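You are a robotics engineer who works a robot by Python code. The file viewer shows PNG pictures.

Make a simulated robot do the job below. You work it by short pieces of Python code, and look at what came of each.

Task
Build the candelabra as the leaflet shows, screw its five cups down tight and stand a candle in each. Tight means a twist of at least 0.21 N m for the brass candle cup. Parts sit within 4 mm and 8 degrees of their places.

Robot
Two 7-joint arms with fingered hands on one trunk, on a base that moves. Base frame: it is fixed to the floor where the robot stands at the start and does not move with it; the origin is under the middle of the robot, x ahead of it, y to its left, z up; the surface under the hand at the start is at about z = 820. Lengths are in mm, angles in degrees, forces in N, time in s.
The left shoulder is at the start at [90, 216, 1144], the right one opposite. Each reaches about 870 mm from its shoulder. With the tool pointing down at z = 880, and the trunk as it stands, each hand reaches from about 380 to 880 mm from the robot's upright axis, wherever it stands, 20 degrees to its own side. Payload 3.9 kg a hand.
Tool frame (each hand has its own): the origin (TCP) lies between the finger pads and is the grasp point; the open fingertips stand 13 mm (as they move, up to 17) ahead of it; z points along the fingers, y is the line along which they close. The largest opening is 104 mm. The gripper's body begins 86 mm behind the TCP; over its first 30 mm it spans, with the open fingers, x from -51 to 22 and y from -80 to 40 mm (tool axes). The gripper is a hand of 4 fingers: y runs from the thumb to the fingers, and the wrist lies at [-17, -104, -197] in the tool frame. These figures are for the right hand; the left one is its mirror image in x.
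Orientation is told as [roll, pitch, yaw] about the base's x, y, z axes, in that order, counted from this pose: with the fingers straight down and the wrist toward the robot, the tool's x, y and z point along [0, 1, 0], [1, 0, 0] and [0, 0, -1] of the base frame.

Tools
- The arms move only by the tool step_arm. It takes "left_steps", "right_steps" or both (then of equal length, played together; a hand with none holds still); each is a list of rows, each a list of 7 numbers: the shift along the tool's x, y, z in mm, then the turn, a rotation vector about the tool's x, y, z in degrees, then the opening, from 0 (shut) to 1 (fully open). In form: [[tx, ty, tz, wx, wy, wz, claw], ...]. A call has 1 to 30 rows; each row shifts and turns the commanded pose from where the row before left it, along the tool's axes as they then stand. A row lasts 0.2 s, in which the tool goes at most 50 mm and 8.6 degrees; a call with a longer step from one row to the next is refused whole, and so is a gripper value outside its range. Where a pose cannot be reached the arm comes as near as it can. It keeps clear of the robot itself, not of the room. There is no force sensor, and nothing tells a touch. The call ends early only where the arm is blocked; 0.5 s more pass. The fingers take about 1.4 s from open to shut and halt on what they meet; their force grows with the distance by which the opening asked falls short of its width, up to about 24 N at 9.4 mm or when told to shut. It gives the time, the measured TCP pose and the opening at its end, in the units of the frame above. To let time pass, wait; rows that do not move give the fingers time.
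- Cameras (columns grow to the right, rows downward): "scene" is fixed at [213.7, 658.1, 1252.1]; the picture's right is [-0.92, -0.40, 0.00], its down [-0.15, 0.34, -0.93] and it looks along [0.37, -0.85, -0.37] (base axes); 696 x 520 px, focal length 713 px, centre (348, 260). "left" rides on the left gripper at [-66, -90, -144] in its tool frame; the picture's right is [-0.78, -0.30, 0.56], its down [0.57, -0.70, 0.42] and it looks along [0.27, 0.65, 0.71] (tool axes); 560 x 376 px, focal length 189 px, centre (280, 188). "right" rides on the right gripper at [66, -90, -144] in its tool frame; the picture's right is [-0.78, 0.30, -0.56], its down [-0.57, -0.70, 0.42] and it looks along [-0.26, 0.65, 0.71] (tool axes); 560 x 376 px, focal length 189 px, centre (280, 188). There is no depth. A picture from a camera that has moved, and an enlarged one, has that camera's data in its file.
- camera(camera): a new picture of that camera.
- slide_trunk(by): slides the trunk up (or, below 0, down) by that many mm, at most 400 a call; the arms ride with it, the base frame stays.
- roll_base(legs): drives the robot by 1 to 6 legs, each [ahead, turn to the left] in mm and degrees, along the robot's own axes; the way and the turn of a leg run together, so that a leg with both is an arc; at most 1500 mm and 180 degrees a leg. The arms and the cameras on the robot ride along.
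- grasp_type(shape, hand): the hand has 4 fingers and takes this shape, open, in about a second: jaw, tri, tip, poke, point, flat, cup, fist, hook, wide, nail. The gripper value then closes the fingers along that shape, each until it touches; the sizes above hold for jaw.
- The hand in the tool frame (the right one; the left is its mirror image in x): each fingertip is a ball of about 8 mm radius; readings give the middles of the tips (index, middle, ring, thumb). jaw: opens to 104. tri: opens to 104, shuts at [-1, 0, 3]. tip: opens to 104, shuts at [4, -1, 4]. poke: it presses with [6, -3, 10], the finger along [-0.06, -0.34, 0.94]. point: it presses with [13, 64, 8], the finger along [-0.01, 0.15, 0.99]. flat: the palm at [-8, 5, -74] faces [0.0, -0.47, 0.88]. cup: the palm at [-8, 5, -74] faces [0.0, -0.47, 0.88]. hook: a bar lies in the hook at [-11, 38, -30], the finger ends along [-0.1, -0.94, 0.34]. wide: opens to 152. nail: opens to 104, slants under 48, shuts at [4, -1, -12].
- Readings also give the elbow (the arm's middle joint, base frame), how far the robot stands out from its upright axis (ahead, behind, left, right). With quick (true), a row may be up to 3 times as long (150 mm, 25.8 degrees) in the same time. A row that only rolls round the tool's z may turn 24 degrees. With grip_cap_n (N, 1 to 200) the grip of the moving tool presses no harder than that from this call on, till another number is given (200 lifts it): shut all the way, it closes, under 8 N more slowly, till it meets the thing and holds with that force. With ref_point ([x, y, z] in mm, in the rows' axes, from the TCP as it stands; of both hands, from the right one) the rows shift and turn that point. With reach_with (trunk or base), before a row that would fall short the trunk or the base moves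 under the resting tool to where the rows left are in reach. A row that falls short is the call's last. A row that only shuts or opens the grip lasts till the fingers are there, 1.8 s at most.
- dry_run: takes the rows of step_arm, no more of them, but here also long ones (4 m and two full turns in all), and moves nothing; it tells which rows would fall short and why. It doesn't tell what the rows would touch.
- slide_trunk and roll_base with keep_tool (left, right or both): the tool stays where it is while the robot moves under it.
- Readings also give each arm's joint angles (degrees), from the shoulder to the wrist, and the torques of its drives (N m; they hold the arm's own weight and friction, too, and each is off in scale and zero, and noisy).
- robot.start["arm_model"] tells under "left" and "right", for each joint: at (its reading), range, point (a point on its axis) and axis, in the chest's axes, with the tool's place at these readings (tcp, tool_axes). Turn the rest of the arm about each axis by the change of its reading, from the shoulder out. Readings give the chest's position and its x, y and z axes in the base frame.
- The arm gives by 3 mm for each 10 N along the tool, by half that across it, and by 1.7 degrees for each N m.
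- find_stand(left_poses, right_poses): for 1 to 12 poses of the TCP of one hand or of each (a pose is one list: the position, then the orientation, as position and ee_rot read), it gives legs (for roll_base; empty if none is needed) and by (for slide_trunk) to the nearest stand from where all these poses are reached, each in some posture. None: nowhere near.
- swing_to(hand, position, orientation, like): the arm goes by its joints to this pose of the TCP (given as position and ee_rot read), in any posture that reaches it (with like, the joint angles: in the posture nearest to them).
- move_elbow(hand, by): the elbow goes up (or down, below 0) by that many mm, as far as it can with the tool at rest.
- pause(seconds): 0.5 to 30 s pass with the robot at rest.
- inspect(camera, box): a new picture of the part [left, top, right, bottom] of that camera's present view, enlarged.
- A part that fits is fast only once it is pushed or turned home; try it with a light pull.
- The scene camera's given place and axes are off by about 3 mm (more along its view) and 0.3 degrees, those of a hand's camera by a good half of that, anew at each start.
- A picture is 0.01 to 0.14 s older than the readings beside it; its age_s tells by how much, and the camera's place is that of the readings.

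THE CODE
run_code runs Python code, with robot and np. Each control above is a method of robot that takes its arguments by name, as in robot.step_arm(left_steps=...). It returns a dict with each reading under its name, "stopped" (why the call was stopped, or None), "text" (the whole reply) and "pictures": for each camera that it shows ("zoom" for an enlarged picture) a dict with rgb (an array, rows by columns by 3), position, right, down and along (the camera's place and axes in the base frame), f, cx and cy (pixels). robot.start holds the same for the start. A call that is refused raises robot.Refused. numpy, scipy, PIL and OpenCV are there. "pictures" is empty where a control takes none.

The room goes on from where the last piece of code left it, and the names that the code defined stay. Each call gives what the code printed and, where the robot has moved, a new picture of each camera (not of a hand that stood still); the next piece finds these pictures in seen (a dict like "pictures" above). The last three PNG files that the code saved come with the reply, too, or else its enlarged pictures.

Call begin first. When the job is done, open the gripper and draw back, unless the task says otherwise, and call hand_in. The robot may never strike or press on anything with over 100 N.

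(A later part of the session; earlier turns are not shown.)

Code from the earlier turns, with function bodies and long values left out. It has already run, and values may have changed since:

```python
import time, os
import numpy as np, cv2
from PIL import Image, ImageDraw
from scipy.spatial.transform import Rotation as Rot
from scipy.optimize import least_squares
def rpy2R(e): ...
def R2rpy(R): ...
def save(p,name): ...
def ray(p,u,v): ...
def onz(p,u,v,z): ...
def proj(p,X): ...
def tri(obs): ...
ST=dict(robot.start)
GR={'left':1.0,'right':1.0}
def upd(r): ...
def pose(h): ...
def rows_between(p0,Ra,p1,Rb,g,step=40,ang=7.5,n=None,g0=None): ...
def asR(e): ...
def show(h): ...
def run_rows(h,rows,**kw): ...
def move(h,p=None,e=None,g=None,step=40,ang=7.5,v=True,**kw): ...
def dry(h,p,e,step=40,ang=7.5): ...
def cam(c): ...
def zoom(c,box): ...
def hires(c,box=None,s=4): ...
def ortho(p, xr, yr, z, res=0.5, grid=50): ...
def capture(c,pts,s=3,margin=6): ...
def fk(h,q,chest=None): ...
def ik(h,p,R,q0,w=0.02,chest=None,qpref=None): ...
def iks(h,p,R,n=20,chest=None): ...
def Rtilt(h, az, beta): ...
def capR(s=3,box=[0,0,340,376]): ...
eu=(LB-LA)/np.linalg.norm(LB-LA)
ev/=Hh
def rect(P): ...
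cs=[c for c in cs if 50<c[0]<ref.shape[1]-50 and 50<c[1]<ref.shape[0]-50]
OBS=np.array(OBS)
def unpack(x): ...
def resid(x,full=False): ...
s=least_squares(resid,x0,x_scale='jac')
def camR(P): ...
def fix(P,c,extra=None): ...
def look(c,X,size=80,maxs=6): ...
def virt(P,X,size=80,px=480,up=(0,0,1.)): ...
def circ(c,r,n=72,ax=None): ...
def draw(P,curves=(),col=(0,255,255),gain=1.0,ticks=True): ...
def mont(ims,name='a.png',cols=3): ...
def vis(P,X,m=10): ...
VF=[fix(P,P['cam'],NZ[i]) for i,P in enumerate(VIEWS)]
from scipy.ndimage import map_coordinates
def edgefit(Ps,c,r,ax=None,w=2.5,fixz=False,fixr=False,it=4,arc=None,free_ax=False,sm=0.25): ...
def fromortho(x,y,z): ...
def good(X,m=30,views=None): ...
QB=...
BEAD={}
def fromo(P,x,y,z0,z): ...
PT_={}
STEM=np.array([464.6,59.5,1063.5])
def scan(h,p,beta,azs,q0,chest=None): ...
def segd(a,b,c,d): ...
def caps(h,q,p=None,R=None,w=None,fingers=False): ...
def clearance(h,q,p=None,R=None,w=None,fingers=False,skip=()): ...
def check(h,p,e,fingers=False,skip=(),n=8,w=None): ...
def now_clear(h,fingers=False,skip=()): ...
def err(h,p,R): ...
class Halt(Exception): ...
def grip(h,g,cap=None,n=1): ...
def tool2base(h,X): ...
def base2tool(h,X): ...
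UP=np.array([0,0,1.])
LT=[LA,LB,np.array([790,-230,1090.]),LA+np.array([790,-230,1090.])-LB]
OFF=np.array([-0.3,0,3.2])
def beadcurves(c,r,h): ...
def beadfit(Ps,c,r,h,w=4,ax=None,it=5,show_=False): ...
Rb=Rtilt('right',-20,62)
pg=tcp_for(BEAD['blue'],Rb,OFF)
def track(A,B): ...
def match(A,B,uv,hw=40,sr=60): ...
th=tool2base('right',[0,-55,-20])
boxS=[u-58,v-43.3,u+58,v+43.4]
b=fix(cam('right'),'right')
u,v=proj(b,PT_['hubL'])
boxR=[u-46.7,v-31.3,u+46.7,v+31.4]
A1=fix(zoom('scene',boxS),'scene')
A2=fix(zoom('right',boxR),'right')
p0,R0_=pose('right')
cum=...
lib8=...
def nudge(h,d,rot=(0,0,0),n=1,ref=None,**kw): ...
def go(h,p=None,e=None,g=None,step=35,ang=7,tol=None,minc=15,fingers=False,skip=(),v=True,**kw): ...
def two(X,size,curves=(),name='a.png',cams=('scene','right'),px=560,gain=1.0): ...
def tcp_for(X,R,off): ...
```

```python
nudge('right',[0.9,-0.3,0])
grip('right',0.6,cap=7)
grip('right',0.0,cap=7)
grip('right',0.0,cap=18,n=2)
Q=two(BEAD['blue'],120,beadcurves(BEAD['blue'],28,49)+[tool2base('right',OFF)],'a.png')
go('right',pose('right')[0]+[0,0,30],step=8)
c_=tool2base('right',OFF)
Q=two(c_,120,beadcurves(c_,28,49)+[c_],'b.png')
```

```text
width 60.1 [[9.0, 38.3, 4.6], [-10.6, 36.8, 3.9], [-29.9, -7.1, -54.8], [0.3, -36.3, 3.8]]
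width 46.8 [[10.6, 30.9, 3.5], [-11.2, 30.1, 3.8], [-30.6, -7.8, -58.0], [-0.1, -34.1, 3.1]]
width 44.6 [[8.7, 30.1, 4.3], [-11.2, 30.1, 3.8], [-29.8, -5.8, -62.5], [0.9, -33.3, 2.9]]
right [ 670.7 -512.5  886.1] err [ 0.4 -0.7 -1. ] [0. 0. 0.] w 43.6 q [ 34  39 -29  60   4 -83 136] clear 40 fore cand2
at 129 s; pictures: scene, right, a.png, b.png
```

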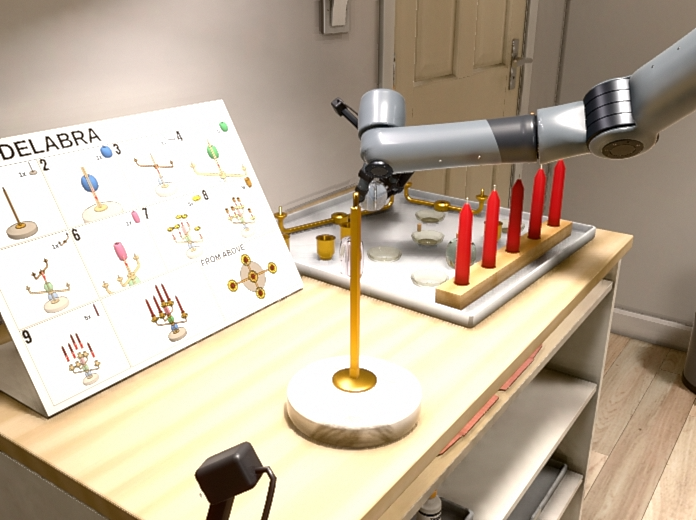

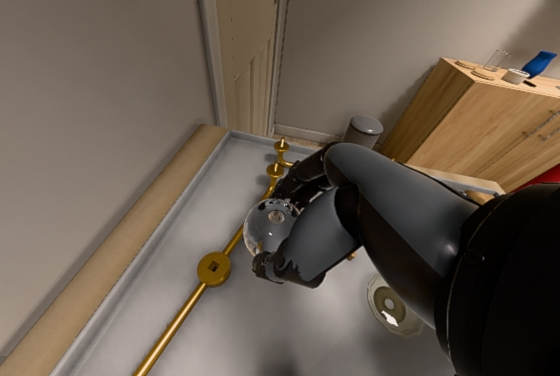

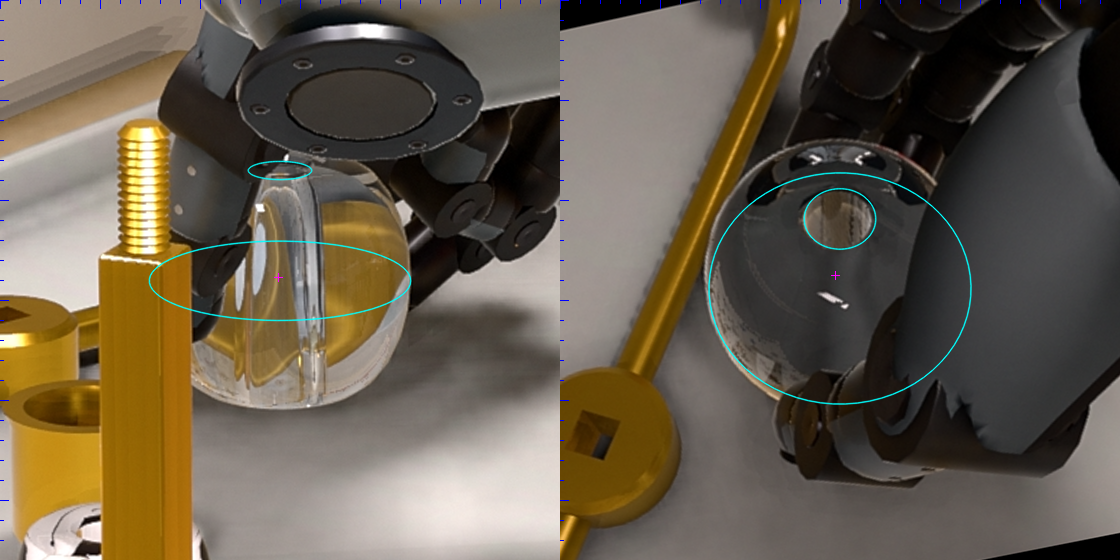

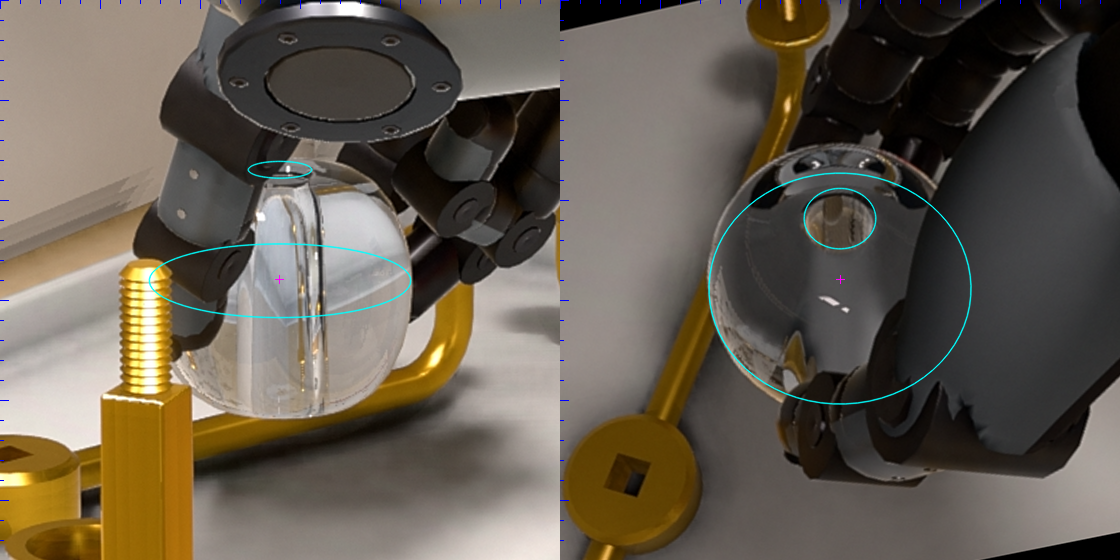

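```python
lib9=r'''
from scipy.ndimage import gaussian_filter1d
def bodypts(c,ax,prof):
    ax=np.array(ax,float)/np.linalg.norm(ax)
    return np.concatenate([circ(np.array(c)+ax*z,r,60,ax)[:-1] for z,r in prof])
def barrel(R,h,k1,k2):
    t=np.linspace(-1,1,25);return np.c_[t*h,R*(1-k1*t**2-k2*t**4)]
def outline(P,pts,n=120):
    uv=proj(P,pts).astype(np.float32);H=cv2.convexHull(uv)[:,0].astype(float);H=np.vstack([H,H[:1]])
    s=np.r_[0,np.cumsum(np.linalg.norm(np.diff(H,axis=0),axis=1))];t=np.linspace(0,s[-1],n,endpoint=False)
    E=np.c_[np.interp(t,s,H[:,0]),np.interp(t,s,H[:,1])]
    T=np.roll(E,-1,0)-np.roll(E,1,0);T/=np.linalg.norm(T,axis=1)[:,None];N=np.c_[T[:,1],-T[:,0]]
    if np.mean(((E-E.mean(0))*N).sum(1))<0: N=-N
    return E,N
def silfit(Ps,c,ax,shape,mk=barrel,free_shape=False,w=3,it=6,wax=0.02,sm=0.2,masks=None):
    ax0=np.array(ax,float);x=np.r_[np.array(c,float),0,0,shape]
    A=lambda y:Rot.from_rotvec(np.radians([y[3],y[4],0])).apply(ax0)
    B=lambda y:bodypts(y[:3],A(y),mk(*y[5:]))
    for k in range(it):
        obs=[];pts=B(x)
        for ip,P in enumerate(Ps):
            E,N=outline(P,pts);s=P['f']/((x[:3]-P['position'])@P['along']);ds=np.arange(-w,w+1e-6,0.05)
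            S=E[:,None]+N[:,None]*ds[None,:,None]*s-0.5
            I=np.stack([map_coordinates(P['rgb'][...,ch].astype(np.float32),[S[...,1],S[...,0]],order=1,mode='nearest') for ch in range(3)],-1)
            g=np.linalg.norm(gaussian_filter1d(I,sm/0.05,axis=1,order=1,mode='nearest'),axis=-1)
            g2=np.sqrt(g)*np.exp(-0.5*(ds/w)**2);j=g2.argmax(1);ok=(g[np.arange(len(j)),j]>0.25)&(j>0)&(j<len(ds)-1)
            if masks and masks[ip] is not None: ok&=masks[ip](E)
            obs.append((P,(E+N*ds[j][:,None]*s)[ok],N[ok],s))
        def f(y):
            pts=B(y)
            rr=[((proj(P,pts)@N.T).max(0)-(E*N).sum(1))/s for P,E,N,s in obs]
            return np.r_[np.concatenate(rr),y[3:5]*wax,(y[5:]-shape)*(0.05 if free_shape else 300)]
        so=least_squares(f,x,loss='cauchy',f_scale=0.25,diff_step=None,x_scale=np.r_[1,1,1,1,1,np.maximum(np.abs(shape)*0.05,0.02)]);x=so.x;w=max(w*0.7,0.7)
    n=len(so.fun)-2-len(shape)
    return x[:3],A(x),x[5:],float(np.mean(np.abs(so.fun[:n])<0.3))
def drawsil(P,c,ax,prof,curves=(),gain=1.0):
    im=draw(P,curves,gain=gain);E,N=outline(P,bodypts(c,ax,prof),60)
    for e in E: cv2.circle(im,tuple(int(a) for a in np.round((e-0.5)*16)),18,(255,0,0),-1,cv2.LINE_AA,4)
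    return im
def tilt(ax): return np.degrees(np.array(ax[:2])/ax[2])
'''
open('lib9.py','w').write(lib9); exec(lib9)
SH={}
ims=[]
for k,Qs,c0,s0 in [('blue',QB[0][:3],[623,-458.2,852.1],[28,24.5,.25,.15]),('green',QB[1][1:],[463.5,-369,850.2],[24,22,.25,.15]),('pink',QB[2][1:],[604.8,-261.2,859.8],[19,31,.2,.1])]:
    c_,a_,s_,q_=silfit(Qs,c0,UP,np.array(s0),free_shape=True,wax=10,it=7);SH[k]=s_;print(k,c_,s_,q_)
    ims+=[drawsil(Q,c_,a_,barrel(*s_)) for Q in Qs]
mont(ims,'a.png',3)
go('right',pose('right')[0]+[0,0,230])
go('right',[580,-250,1150],Rtilt('right',60,62))
go('right',tcp_for([480,20,1125],Rtilt('right',110,62),OFF),Rtilt('right',110,62))
c_=tool2base('right',OFF)
Q=two(c_,100,beadcurves(c_,28,49)+[c_],'b.png')
```

```text
blue [ 623.08 -458.13  851.39] [27.54 25.27  0.26  0.1 ] 0.8551532033426184
green [ 463.59 -368.89  848.84] [23.57 27.51  0.23  0.43] 0.9027777777777778
pink [ 604.29 -261.28  859.17] [18.5  29.99  0.06  0.17] 0.8555555555555555
right [ 671.6 -513.1 1115.4] err [-0.9  0.6  0.7] [0. 0. 0.] w 43.8 q [  46   49  -21   76   11 -106  122] clear 133 upper cand2
right [ 579.7 -249.  1150.3] err [ 0.3 -1.  -0.3] [ 0.  -0.   0.1] w 43.2 q [ 24  53  -6 128  42 -91  79] clear 144 upper cand3
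right [ 481.1   18.8 1127.5] err [-0.7  0.   0.5] [-0.1 -0.1 -0.3] w 43.0 q [ 39  38 -30 133  53 -84  62] clear 98 upper cand2
at 136 s; pictures: scene, right, a.png, b.png
```

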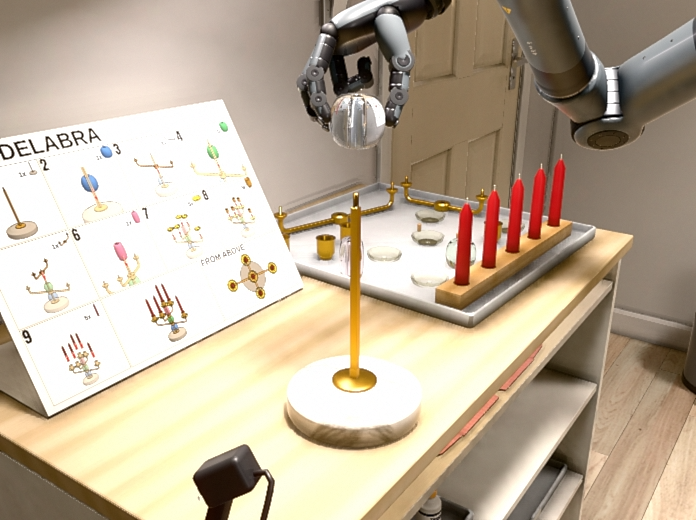

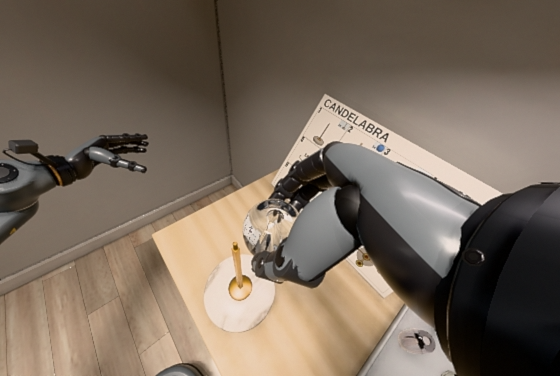

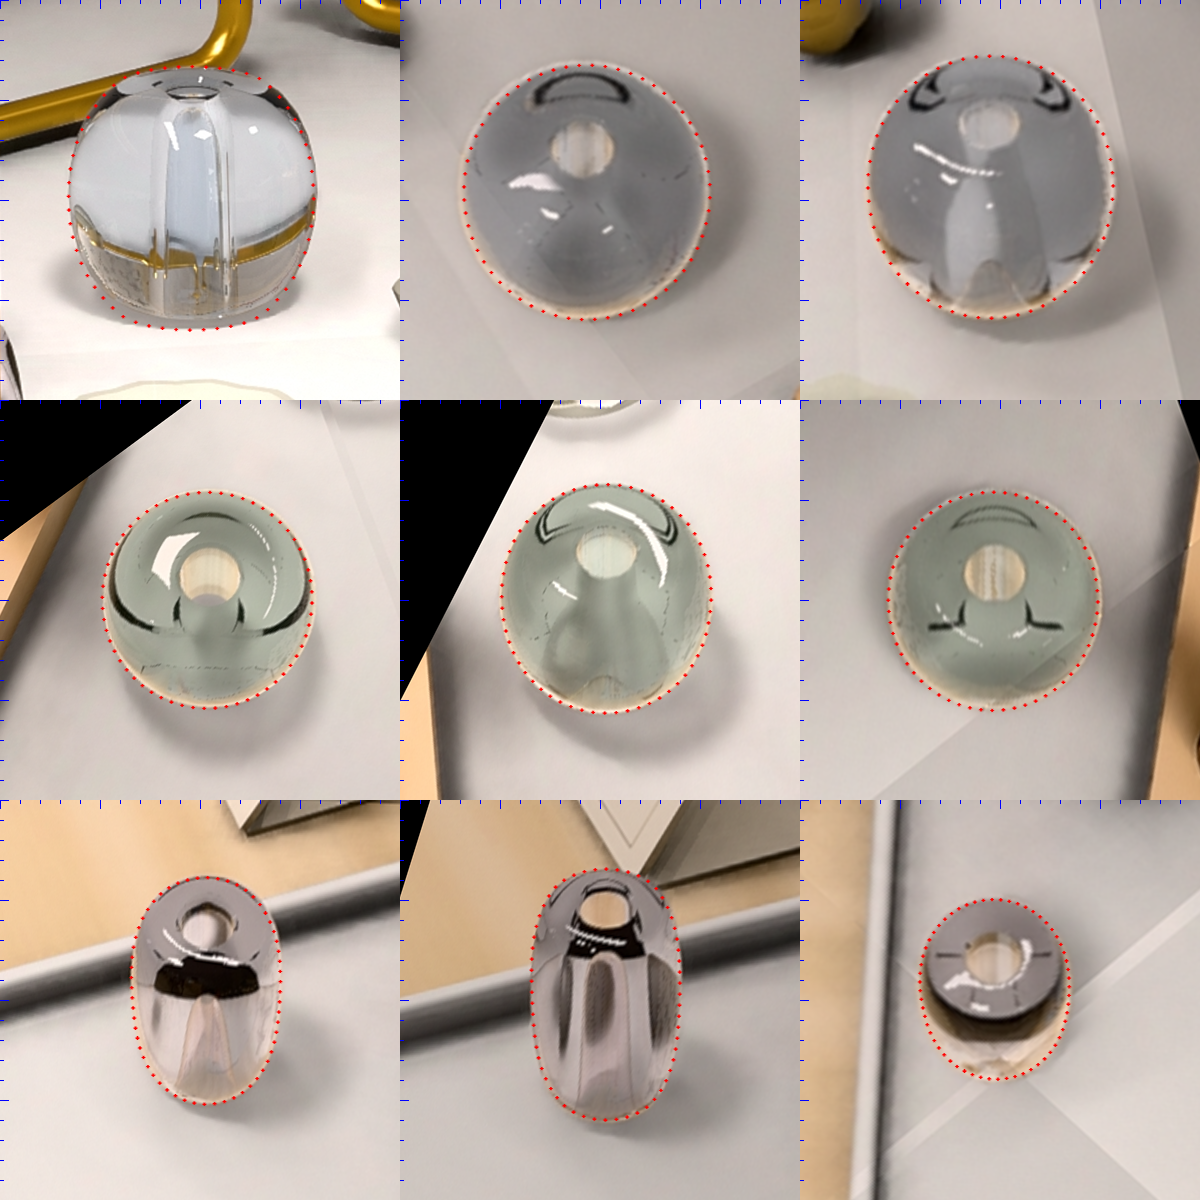

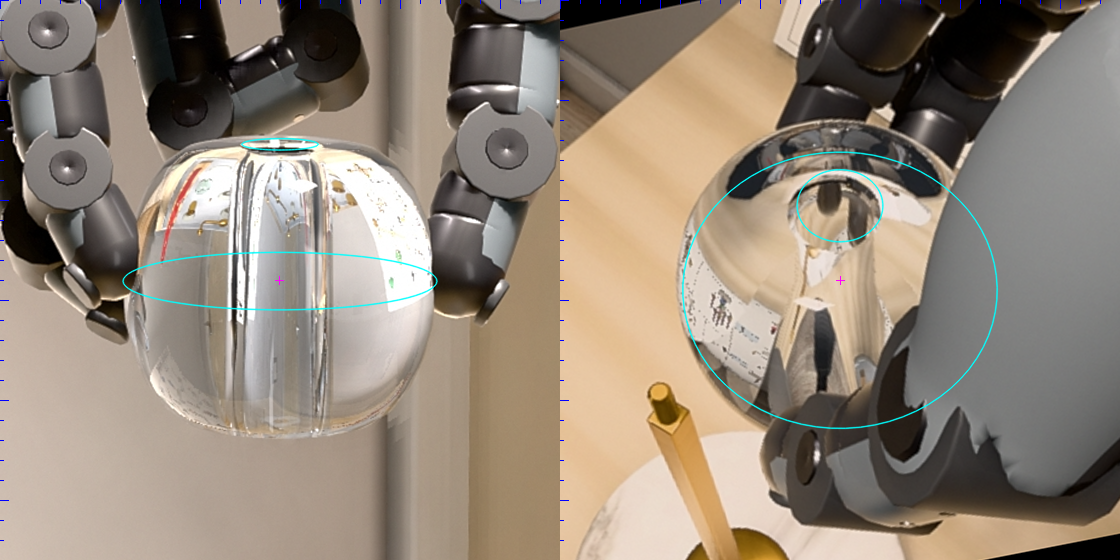

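```python
def supe(R,h,n,m):
    t=np.sin(np.linspace(-1,1,31)*np.pi/2);return np.c_[t*h,R*(1-np.abs(t*0.9999)**n)**(1/m)]
c_,a_,s_,q_=silfit(Q,c_-[0,0,1],UP,np.array([27.6,25,2.5,3.]),mk=supe,free_shape=True,w=2,it=7)
SH['blue']=s_;HB=base2tool('right',c_);HA=pose('right')[1].T@a_
print(c_,tilt(a_),s_,q_,HB)
mont([drawsil(P,c_,a_,supe(*s_),[circ(c_+a_*s_[1],6.75,ax=a_),STEM]) for P in Q],'a.png')
STEM=np.array([464.5,59.4,1063.5])
Rs=Rtilt('right',110,62)
go('right',tcp_for(STEM+[0,0,25+8],Rs,HB),Rs,tol=0.9,step=15)
c_=tool2base('right',HB)
Q=two(c_-[0,0,15],100,[],'b.png')
c_,a_,_,q_=silfit(Q,c_,pose('right')[1]@HA,SH['blue'],mk=supe,w=2);print(c_,tilt(a_),q_,base2tool('right',c_))
mont([drawsil(P,c_,a_,supe(*s_),[circ(c_+a_*s_[1],6.75,ax=a_),STEM,circ([464.5,59.3,846],71.5),np.array([STEM,STEM+[0,0,70]])]) for P in Q],'b.png')
```

```text
[ 480.49   20.73 1123.05] [ 3.56 -9.04] [27.79 25.3   1.94  3.39] 0.7990654205607477 [-0.31  0.1   4.88]
right [ 464.8   57.6 1101. ] err [ 0.3 -0.1 -0. ] [-0.1 -0.  -0.1] w 43.0 q [ 39  34 -39 132  44 -82  66] clear 83 palm stem
[ 464.6    59.66 1095.31] [ 2.65 -7.9 ] 0.7616822429906542 [-0.91  0.52  5.96]
at 138 s; pictures: scene, right, a.png, b.png
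```

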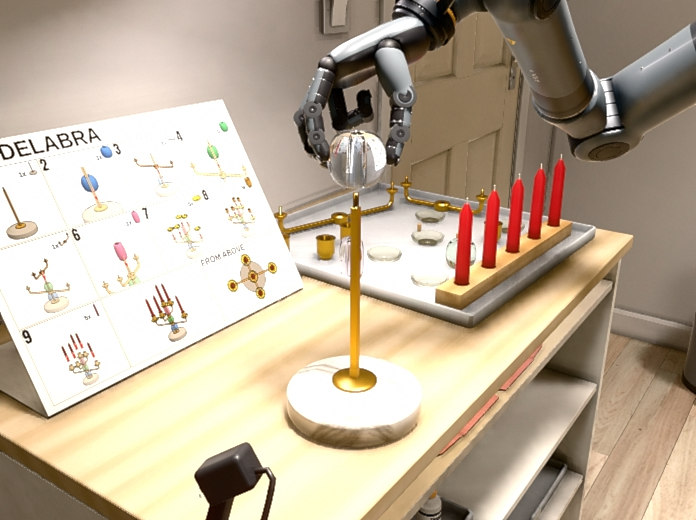

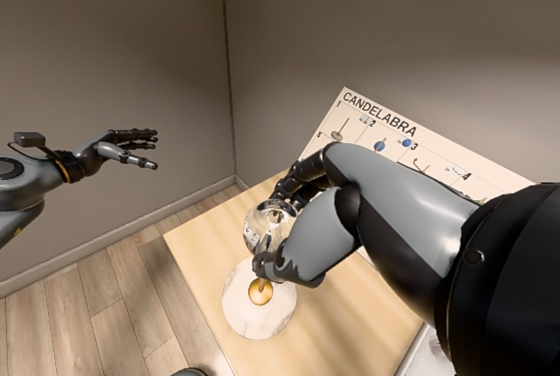

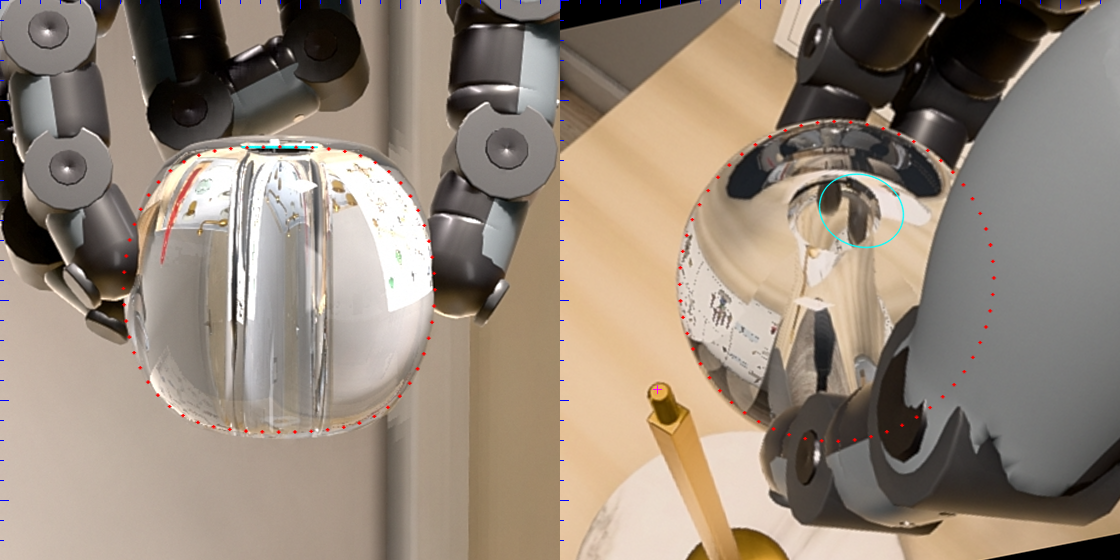

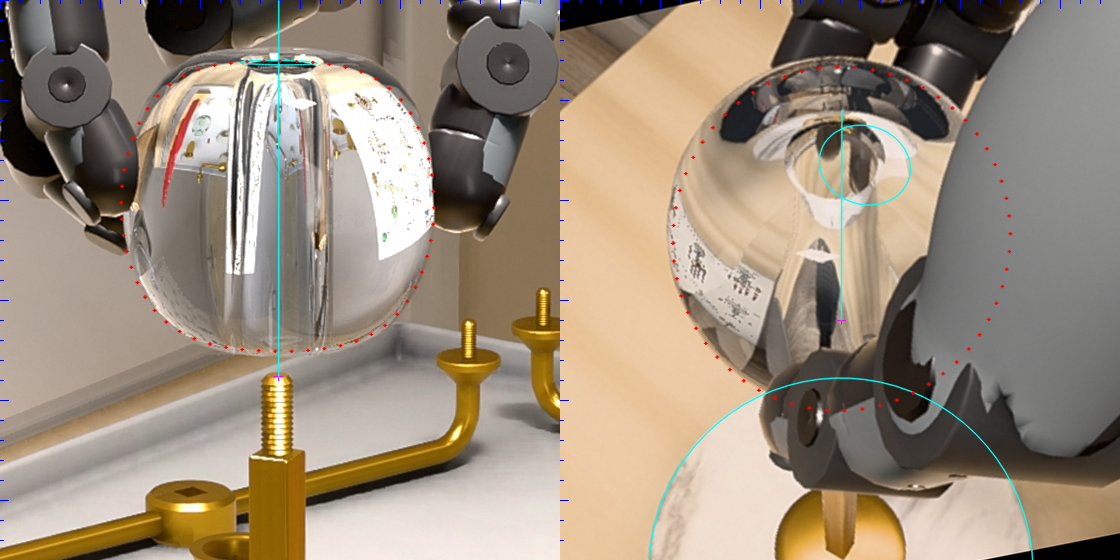

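```python
def shift(Qs,offs):
    "horizontal move that shifts the held part by offs (mm) to the right in each picture"
    return np.r_[np.linalg.solve(np.array([q['right'][:2] for q in Qs]),np.array(offs,float)),0]
d=shift(Q,[-0.6,2.1]);print(d)
nudge('right',d+[0,0,-3]);show('right')
cc=STEM+[0,0,29]
Q=two(cc-[0,0,10],80,[circ(cc,27.6),circ(cc+[0,0,24],7),STEM,circ([464.5,59.3,846],71.5),np.array([STEM-[0,0,200],STEM+[0,0,70]])],'b.png',px=640)
```

```text
[ 1.34 -1.67  0.  ]
right [ 467.1   55.5 1099.7] [28.1  0.  20.1] w 43.0 q [ 38.4  34.4 -38.5 132.4  44.6 -81.3  65.6] elb [ 277.1 -348.3 1073.2] t 138.5
at 139 s; pictures: scene, b.png
```

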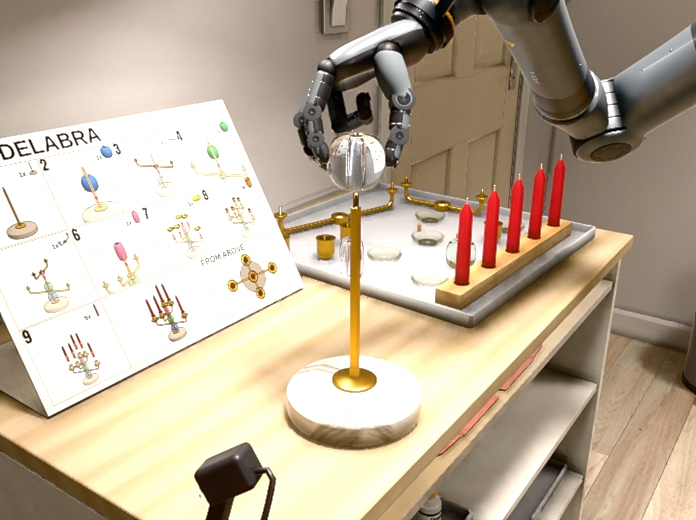

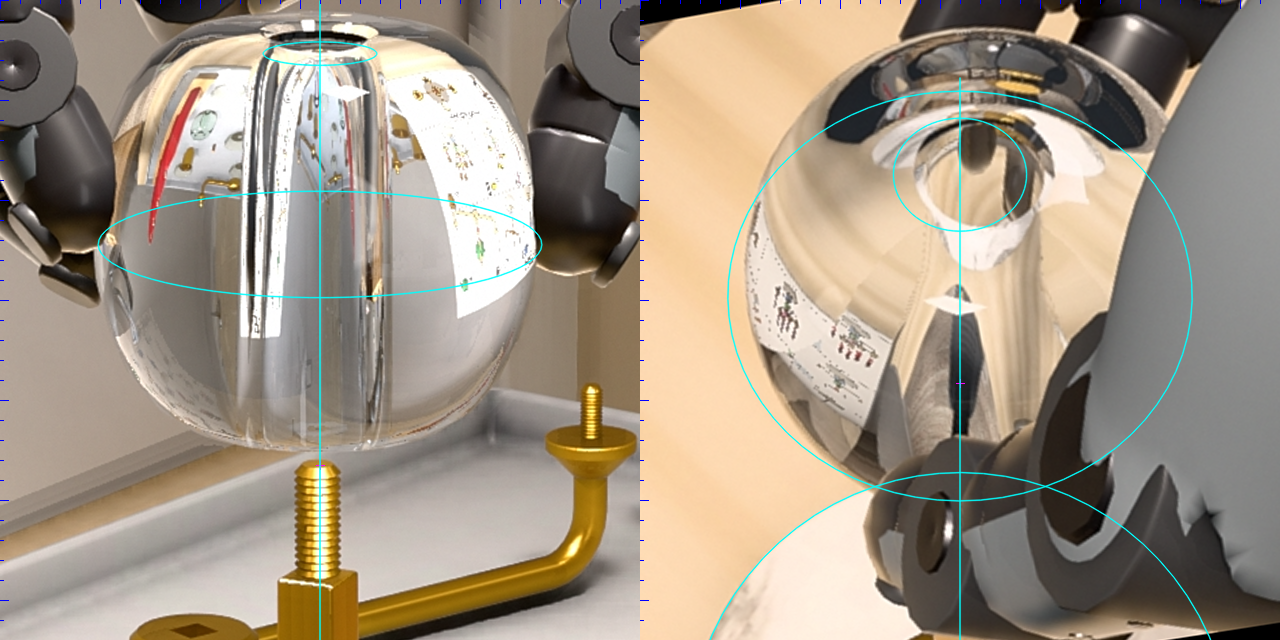

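```python
XB=unpack(s.x)[2] if False else None
```

```text
at 139 s; pictures: none, as the robot has not moved
```

```python
# leaflet points from the calibrated views
XL=[]
for k in range(len(cs)):
    m=OBS[OBS[:,1]==k]
    if len(m)<5: continue
    X_,e=tri([(VF[int(a)],VF[int(a)]['cx']+x*VF[int(a)]['f'],VF[int(a)]['cy']+y*VF[int(a)]['f']) for a,_,x,y in m])
    if np.median(e)<0.12: XL.append(X_)
XL=np.array(XL);cm=XL.mean(0);nL=np.linalg.svd(XL-cm)[2][2];dd=(XL-cm)@nL;XL=XL[np.abs(dd)<0.5];cm=XL.mean(0);nL=np.linalg.svd(XL-cm)[2][2]
print(len(XL),((XL-cm)@nL).std(),nL)
EU=eu-nL*(eu@nL);EU/=np.linalg.norm(EU);EV=np.cross(nL,EU);EV*=np.sign(EV@ev)
OL=cm-215*EU-170*EV;RES=0.4
Ug,Vg=np.meshgrid(np.arange(0,440,RES),np.arange(0,340,RES));GL=OL+Ug[...,None]*EU+Vg[...,None]*EV
def rectL(P):
    uv=proj(P,GL).astype(np.float32)-0.5
    g=cv2.cvtColor(P['rgb'],cv2.COLOR_RGB2GRAY).astype(np.float32)
    return cv2.GaussianBlur(cv2.remap(g,uv[...,0],uv[...,1],cv2.INTER_CUBIC),(0,0),1.0)
RR=[]
for i in [1,7,12,15,16,13,6]:
    im=rectL(VF[i]);bg=cv2.GaussianBlur(cv2.dilate(im,np.ones((41,41))),(0,0),10);RR.append(np.where(im>3,im/np.maximum(bg,1),np.nan))
REF=np.nan_to_num(np.nanmedian(RR,0)).astype(np.float32)*255
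CS=cv2.goodFeaturesToTrack(REF,300,0.02,20,blockSize=11)[:,0].astype(int)
CS=[c for c in CS if 60<c[0]<REF.shape[1]-75 and 60<c[1]<REF.shape[0]-75]
def pnp(P,v=True,sp=0.7,sa=0.1):
    im=rectL(P);hw=22;sr=12;Xs=[];uvs=[]
    for u,v_ in CS:
        T=REF[v_-hw:v_+hw+1,u-hw:u+hw+1];S=im[v_-hw-sr:v_+hw+sr+1,u-hw-sr:u+hw+sr+1]
        if S.min()<=0.5: continue
        m=cv2.matchTemplate(S,T,cv2.TM_CCOEFF_NORMED); j,i=np.unravel_index(m.argmax(),m.shape)
        if m[j,i]<0.9 or min(i,j)<1 or max(i,j)>2*sr-1: continue
        di=0.5*(m[j,i-1]-m[j,i+1])/(m[j,i-1]-2*m[j,i]+m[j,i+1]);dj=0.5*(m[j-1,i]-m[j+1,i])/(m[j-1,i]-2*m[j,i]+m[j+1,i])
        Xs.append(OL+RES*(u*EU+v_*EV));uvs.append(proj(P,OL+RES*((u+i+di-sr)*EU+(v_+j+dj-sr)*EV)))
    if len(Xs)<6:
        if v: print('pnp: too few',len(Xs))
        return np.zeros(6)
    Xs=np.array(Xs);uvs=np.array(uvs);R=camR(P);n_=(uvs-[P['cx'],P['cy']])/P['f']
    def f(d):
        Y=(Xs-P['position']-d[:3])@(Rot.from_rotvec(np.radians(d[3:])).as_matrix()@R)
        r=((Y[:,:2]/Y[:,2:]-n_)*Y[:,2:]).ravel()/0.12
        return np.r_[np.sign(r)*np.sqrt(2*(np.sqrt(1+r*r)-1)),d[:3]/sp,d[3:]/sa]
    so=least_squares(f,np.zeros(6)+1e-3)
    if v: print('pnp',len(Xs),so.x,'res %.2f'%(0.12*np.median(np.abs(so.fun[:-6]))),'sd',np.sqrt(np.diag(np.linalg.inv(so.jac.T@so.jac))))
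    return so.x
def corr(P,d):
    Q=dict(P);Q['position']=P['position']+d[:3];R=Rot.from_rotvec(np.radians(d[3:])).as_matrix()@camR(P);Q['right'],Q['down'],Q['along']=R.T;return Q
def locate(c,v=True):
    P=capture(c,LT,3);return pnp(fix(P,c),v)
Image.fromarray(np.clip(REF,0,255).astype(np.uint8)).save('a.png')
for i in [14,15,17,8]: pnp(VF[i])
t=time.time();dR=locate('right');print(time.time()-t)
Qs=[Q[0],corr(virt(look('right',[464.5,59.4,950],200),[464.5,59.4,950],160,640),dR)]
Qs[1]=virt(corr(look('right',[464.5,59.4,1000],160),dR),[464.5,59.4,1010],130,900)
Image.fromarray(draw(Qs[1],[circ(cc,27.6),circ(cc+[0,0,25],7),STEM,circ([464.5,59.3,846],71.5),circ([464.5,59.3,858],24),np.array([STEM-[0,0,200],STEM+[0,0,70]])])).save('b.png')
```

```text
131 0.12140395145406177 [ 0.84 -0.19 -0.5 ]
pnp 189 [-0.09 -0.23 -0.43  0.03 -0.03  0.01] res 0.03 sd [0.09 0.08 0.1  0.01 0.01 0.01]
pnp 240 [-0.1  -0.02 -0.03  0.   -0.01  0.  ] res 0.02 sd [0.09 0.1  0.08 0.01 0.01 0.01]
pnp 128 [ 0.35  0.26  0.51 -0.02  0.06 -0.02] res 0.02 sd [0.16 0.21 0.16 0.02 0.02 0.02]
pnp 207 [-0.4   0.09 -0.41 -0.02 -0.02  0.01] res 0.02 sd [0.17 0.09 0.19 0.01 0.01 0.01]
pnp 9 [-0.05 -0.25  0.4  -0.02 -0.05 -0.02] res 0.02 sd [0.4  0.54 0.56 0.05 0.06 0.05]
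2.402629852294922
at 139 s; pictures: a.png, b.png
```

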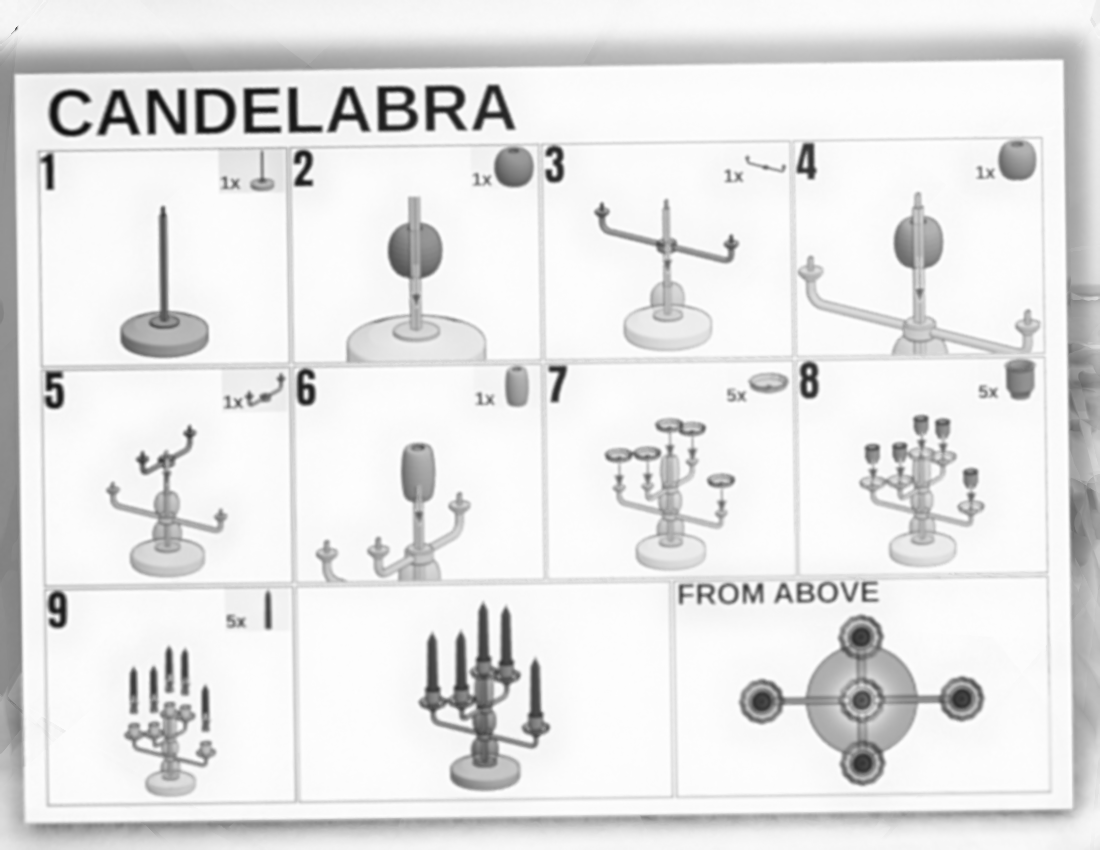

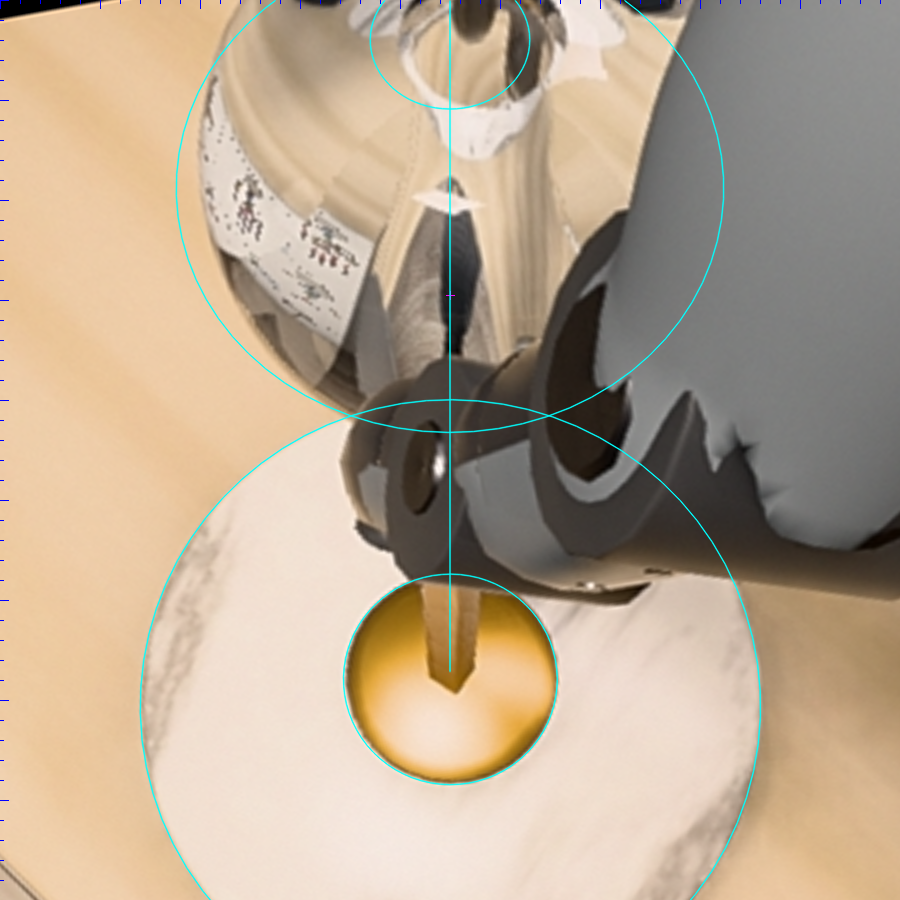

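```python
def view2(X,size,curves=(),name='a.png',px=640,loc=True,gain=1.0,cams=('scene','right')):
    Qs=[]
    for c in cams:
        P=look(c,X,size*1.05)
        if c!='scene' and loc: P=corr(P,locate(c))
        Qs.append(virt(P,X,size,px))
    mont([draw(Q,curves,gain=gain) for Q in Qs],name,3);return Qs
nudge('right',shift(Q,[0,-1.9]));show('right')
cc=STEM+[0,0,31]
cv=[circ(cc,27.6),circ(cc+[0,0,24.5],7),STEM,circ([464.5,59.3,858],24),np.array([STEM-[0,0,200],STEM+[0,0,70]])]
Q=view2(cc-[0,0,15],100,cv,px=700)
```

```text
right [ 466.7   58.2 1098. ] [28.1  0.  20.2] w 43.0 q [ 38.6  34.2 -38.8 132.3  44.4 -81.3  65.9] elb [ 277.4 -350.4 1071.8] t 139.0
pnp 9 [-0.14 -0.09  0.32  0.03 -0.02 -0.02] res 0.02 sd [0.4  0.54 0.56 0.05 0.06 0.05]
at 139 s; pictures: scene, a.png
```

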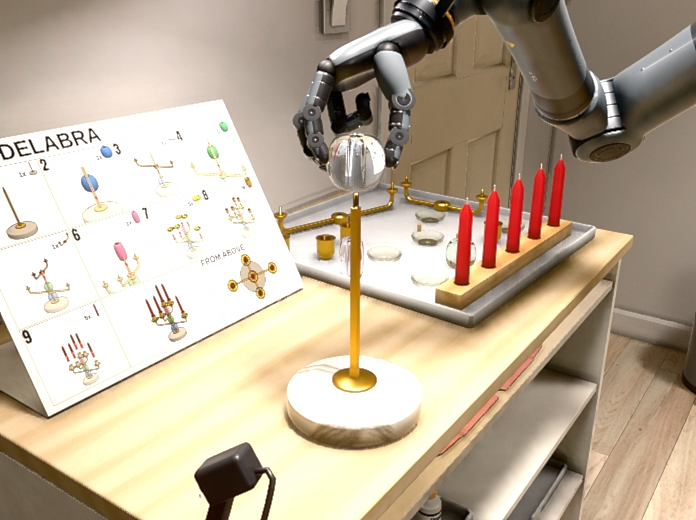

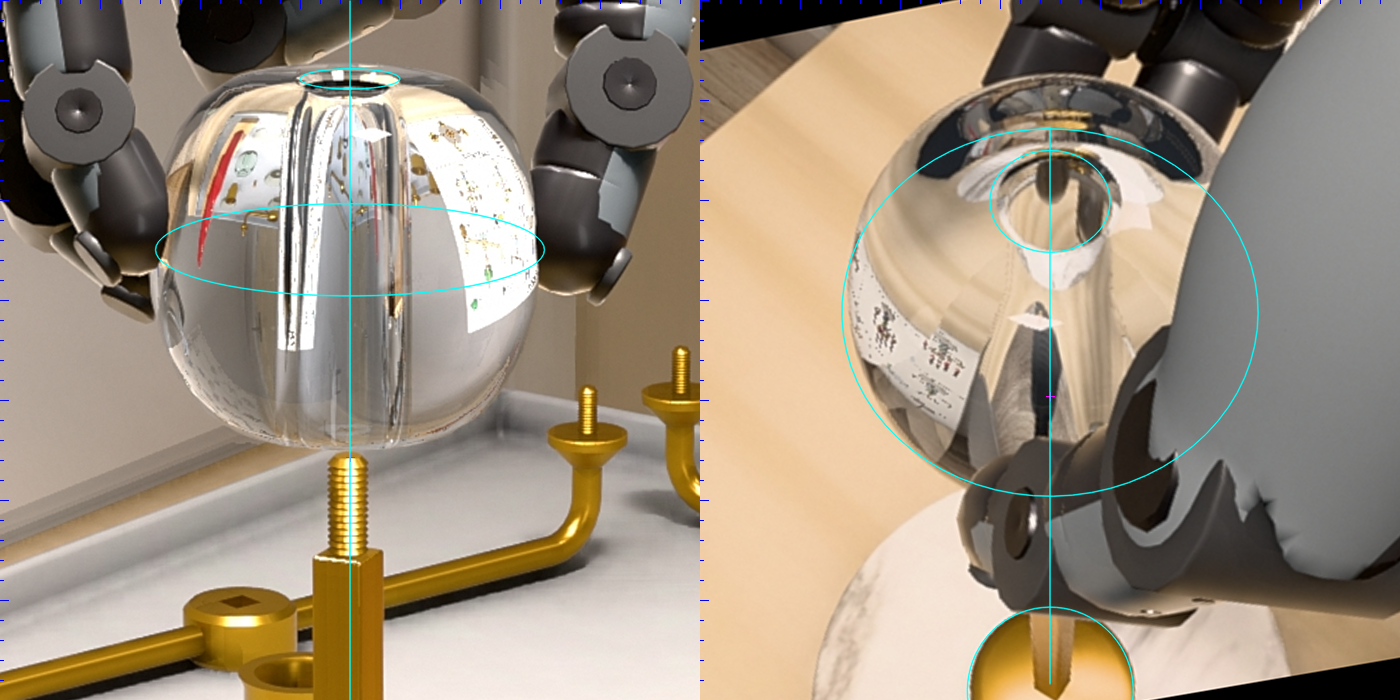

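```python
def tq(h='right'): return np.array(ST[h+'_joint torques'])
def force(h,dt):
    a,b,pts,axs=fk(h,ST[h+'_joint angles'])
    J=np.array([np.r_[np.cross(axs[i],(a-pts[i])/1000),axs[i]] for i in range(7)])
    return np.linalg.lstsq(J,-dt,rcond=None)[0]
nudge('right',[0,0,-14],n=5);t0=tq();show('right')
for i in range(5):
    nudge('right',[0,0,-3],n=2);print(ST['right_position'],tq()-t0,force('right',tq()-t0))
cc=STEM+[0,0,1]
cv=[circ(cc,27.6),circ(cc+[0,0,24.5],7),STEM,circ([464.5,59.3,858],24),np.array([STEM-[0,0,200],STEM+[0,0,70]])]
Q=view2(cc-[0,0,15],100,cv,px=600,loc=False)
```

```text
right [ 465.9   57.7 1084.7] [28.1  0.  20.1] w 43.0 q [ 37.   34.4 -40.1 132.1  42.7 -79.8  65.4] elb [ 267.1 -349.  1068.2] t 140.3
[465.9, 57.8, 1081.3] [-0.07  0.44 -0.03 -0.2  -0.03 -0.04  0.04] [-0.17  0.62  0.34  0.    0.04  0.  ]
[465.3, 58.9, 1078.6] [-0.29  0.14  0.   -0.03 -0.02 -0.13  0.02] [ 0.57  0.74  0.37 -0.11  0.05  0.09]
[467.0, 57.4, 1074.8] [-0.05  0.2  -0.01 -0.14  0.06 -0.03 -0.01] [-0.35  0.42  0.06  0.   -0.09 -0.12]
[465.1, 58.4, 1071.8] [ 0.49 -0.6  -0.3  -0.31  0.11 -0.02 -0.02] [-1.92 -3.35 -0.74  0.63 -0.39 -0.08]
[466.6, 57.3, 1068.3] [-0.09 -0.83 -0.28 -0.11 -0.05  0.01 -0.02] [-0.37 -2.65  0.59  0.11  0.01  0.22]
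at 144 s; pictures: scene, right, a.png
```

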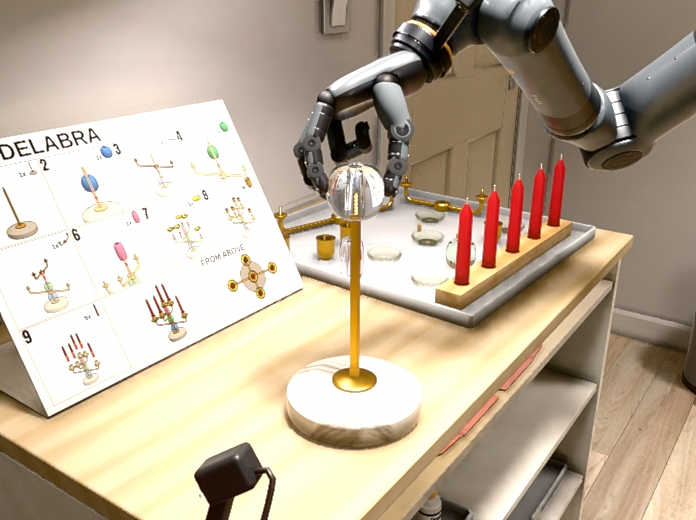

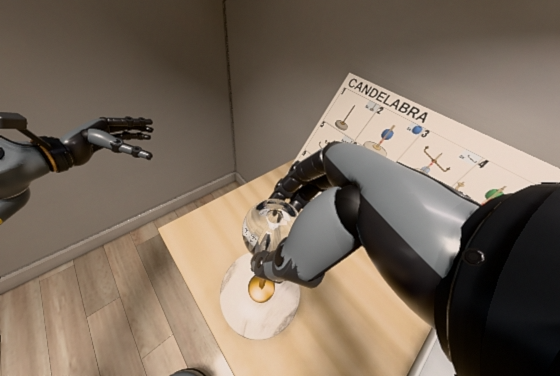

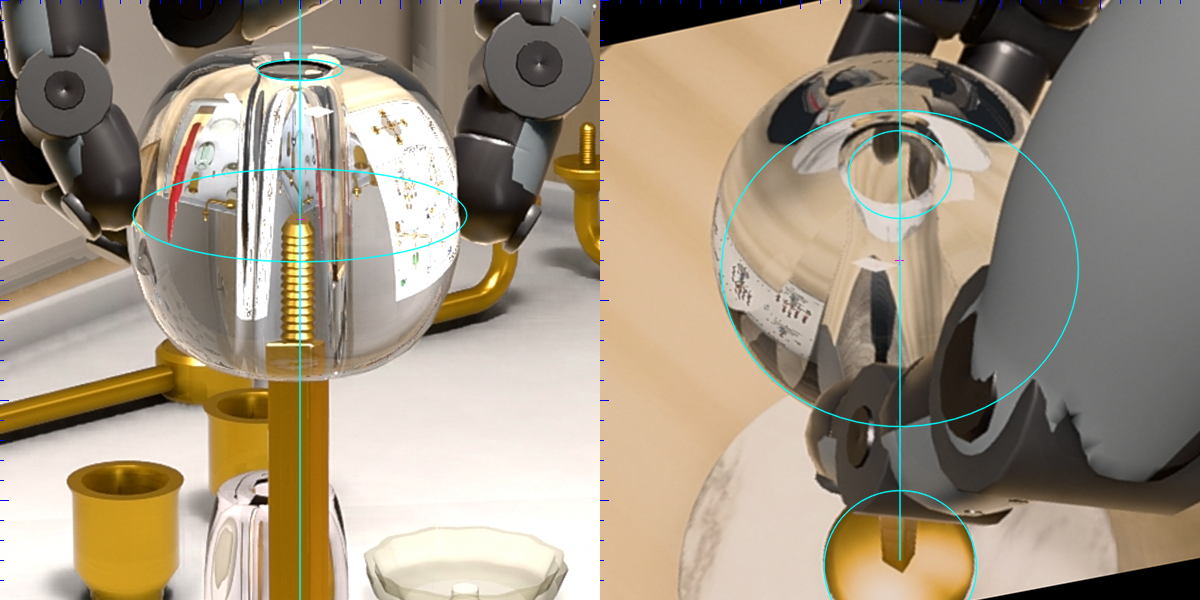

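```python
def descend(h,dz,step=12,n=3,xy=None,fmax=7,v=True):
    "go down in stretches, steering back to xy by the readings; stop on a rise of force"
    k=int(np.ceil(abs(dz)/step));out=[]
    for i in range(k):
        t0=tq(h);d=np.array([0,0,-dz/k])
        if xy is not None: d[:2]=0.3*(np.array(xy)-pose(h)[0][:2])
        r=nudge(h,d,n=n);F=force(h,tq(h)-t0)
        if v: print(np.array(ST[h+'_position']),F[:3].round(1),'%.0f %s %s'%now_clear(h,skip=('stem',)))
        if r['stopped'] or (i>0 and F[2]>fmax): print('contact?');return False
    return True
XY=np.array([466.2,57.6])
descend('right',72,xy=XY)
Q=two([464.5,59.4,1040],170,[STEM])
```

```text
[ 467.1   58.7 1057.3] [ 2.9  3.  -0.1] 96 upper cand2
[ 466.8   58.  1045.3] [-3.2 -4.2 -0.9] 97 upper cand2
[ 467.2   56.8 1032. ] [4.2 4.8 1.2] 100 upper cand2
[ 465.2   57.6 1023.4] [ 1.4 -4.2  1.5] 102 upper cand2
[ 466.2   58.8 1009.7] [ 0.   3.  -2.2] 105 upper cand2
[466.3  56.7 996.7] [1.5 2.1 1.1] 107 upper cand2
at 150 s; pictures: scene, right, a.png
```

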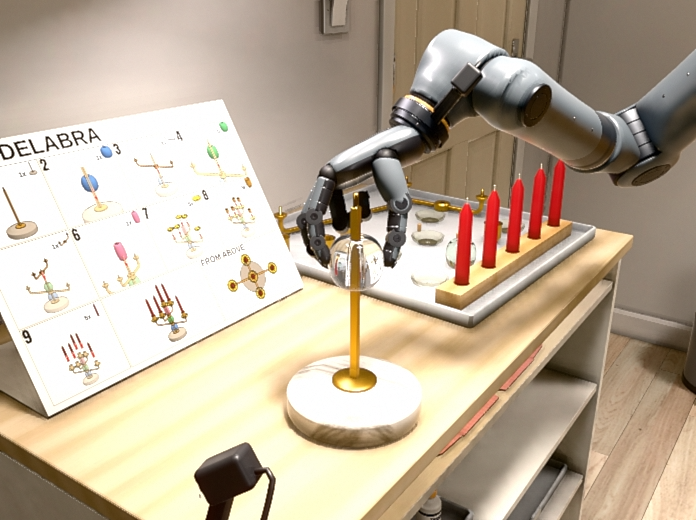

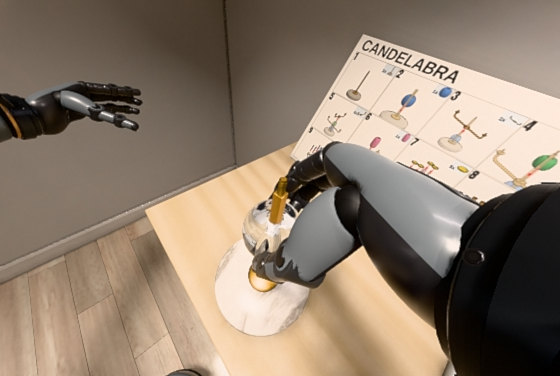

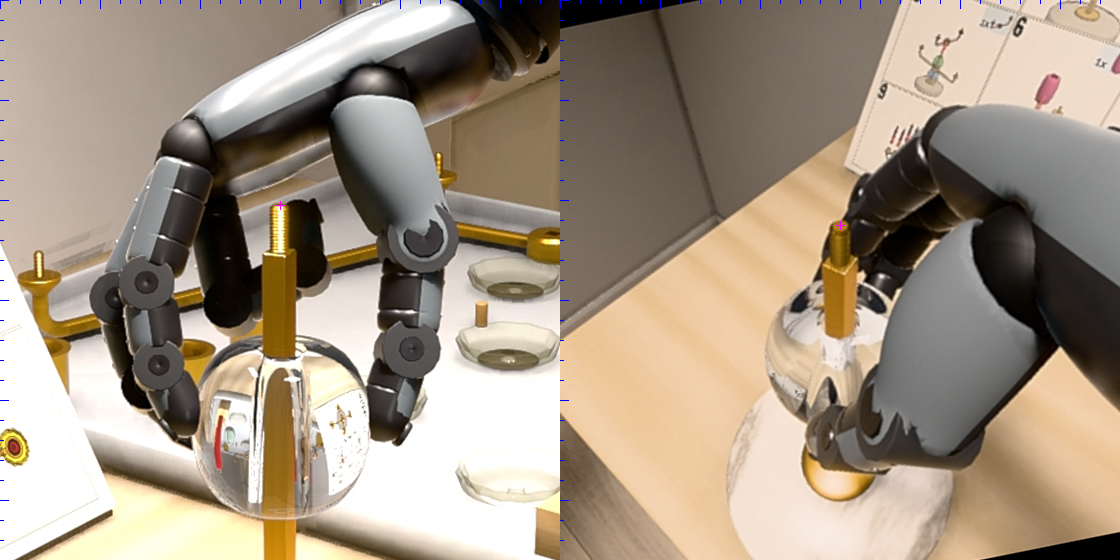

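```python
descend('right',pose('right')[0][2]-895,step=17,n=4,xy=XY)
Q=two([464.5,59.4,880],100,[circ([464.5,59.3,858],24)])
```

```text
[465.7  59.8 980.1] [ 1.   1.5 -1.2] 110 fore cand0
[466.1  57.4 962.8] [-1.4 -5.6  2.6] 105 fore cand0
[466.6  57.  947.4] [ 3.2  3.9 -2.7] 100 fore cand0
[464.7  57.9 929.5] [ 0.9 -0.5  0.5] 95 fore cand0
[466.1  58.5 913.1] [-0.5 -1.4  1. ] 90 fore cand0
[464.7  57.4 895.6] [ 0.8  0.7 -0.7] 85 fore cand0
at 157 s; pictures: scene, right, a.png
```

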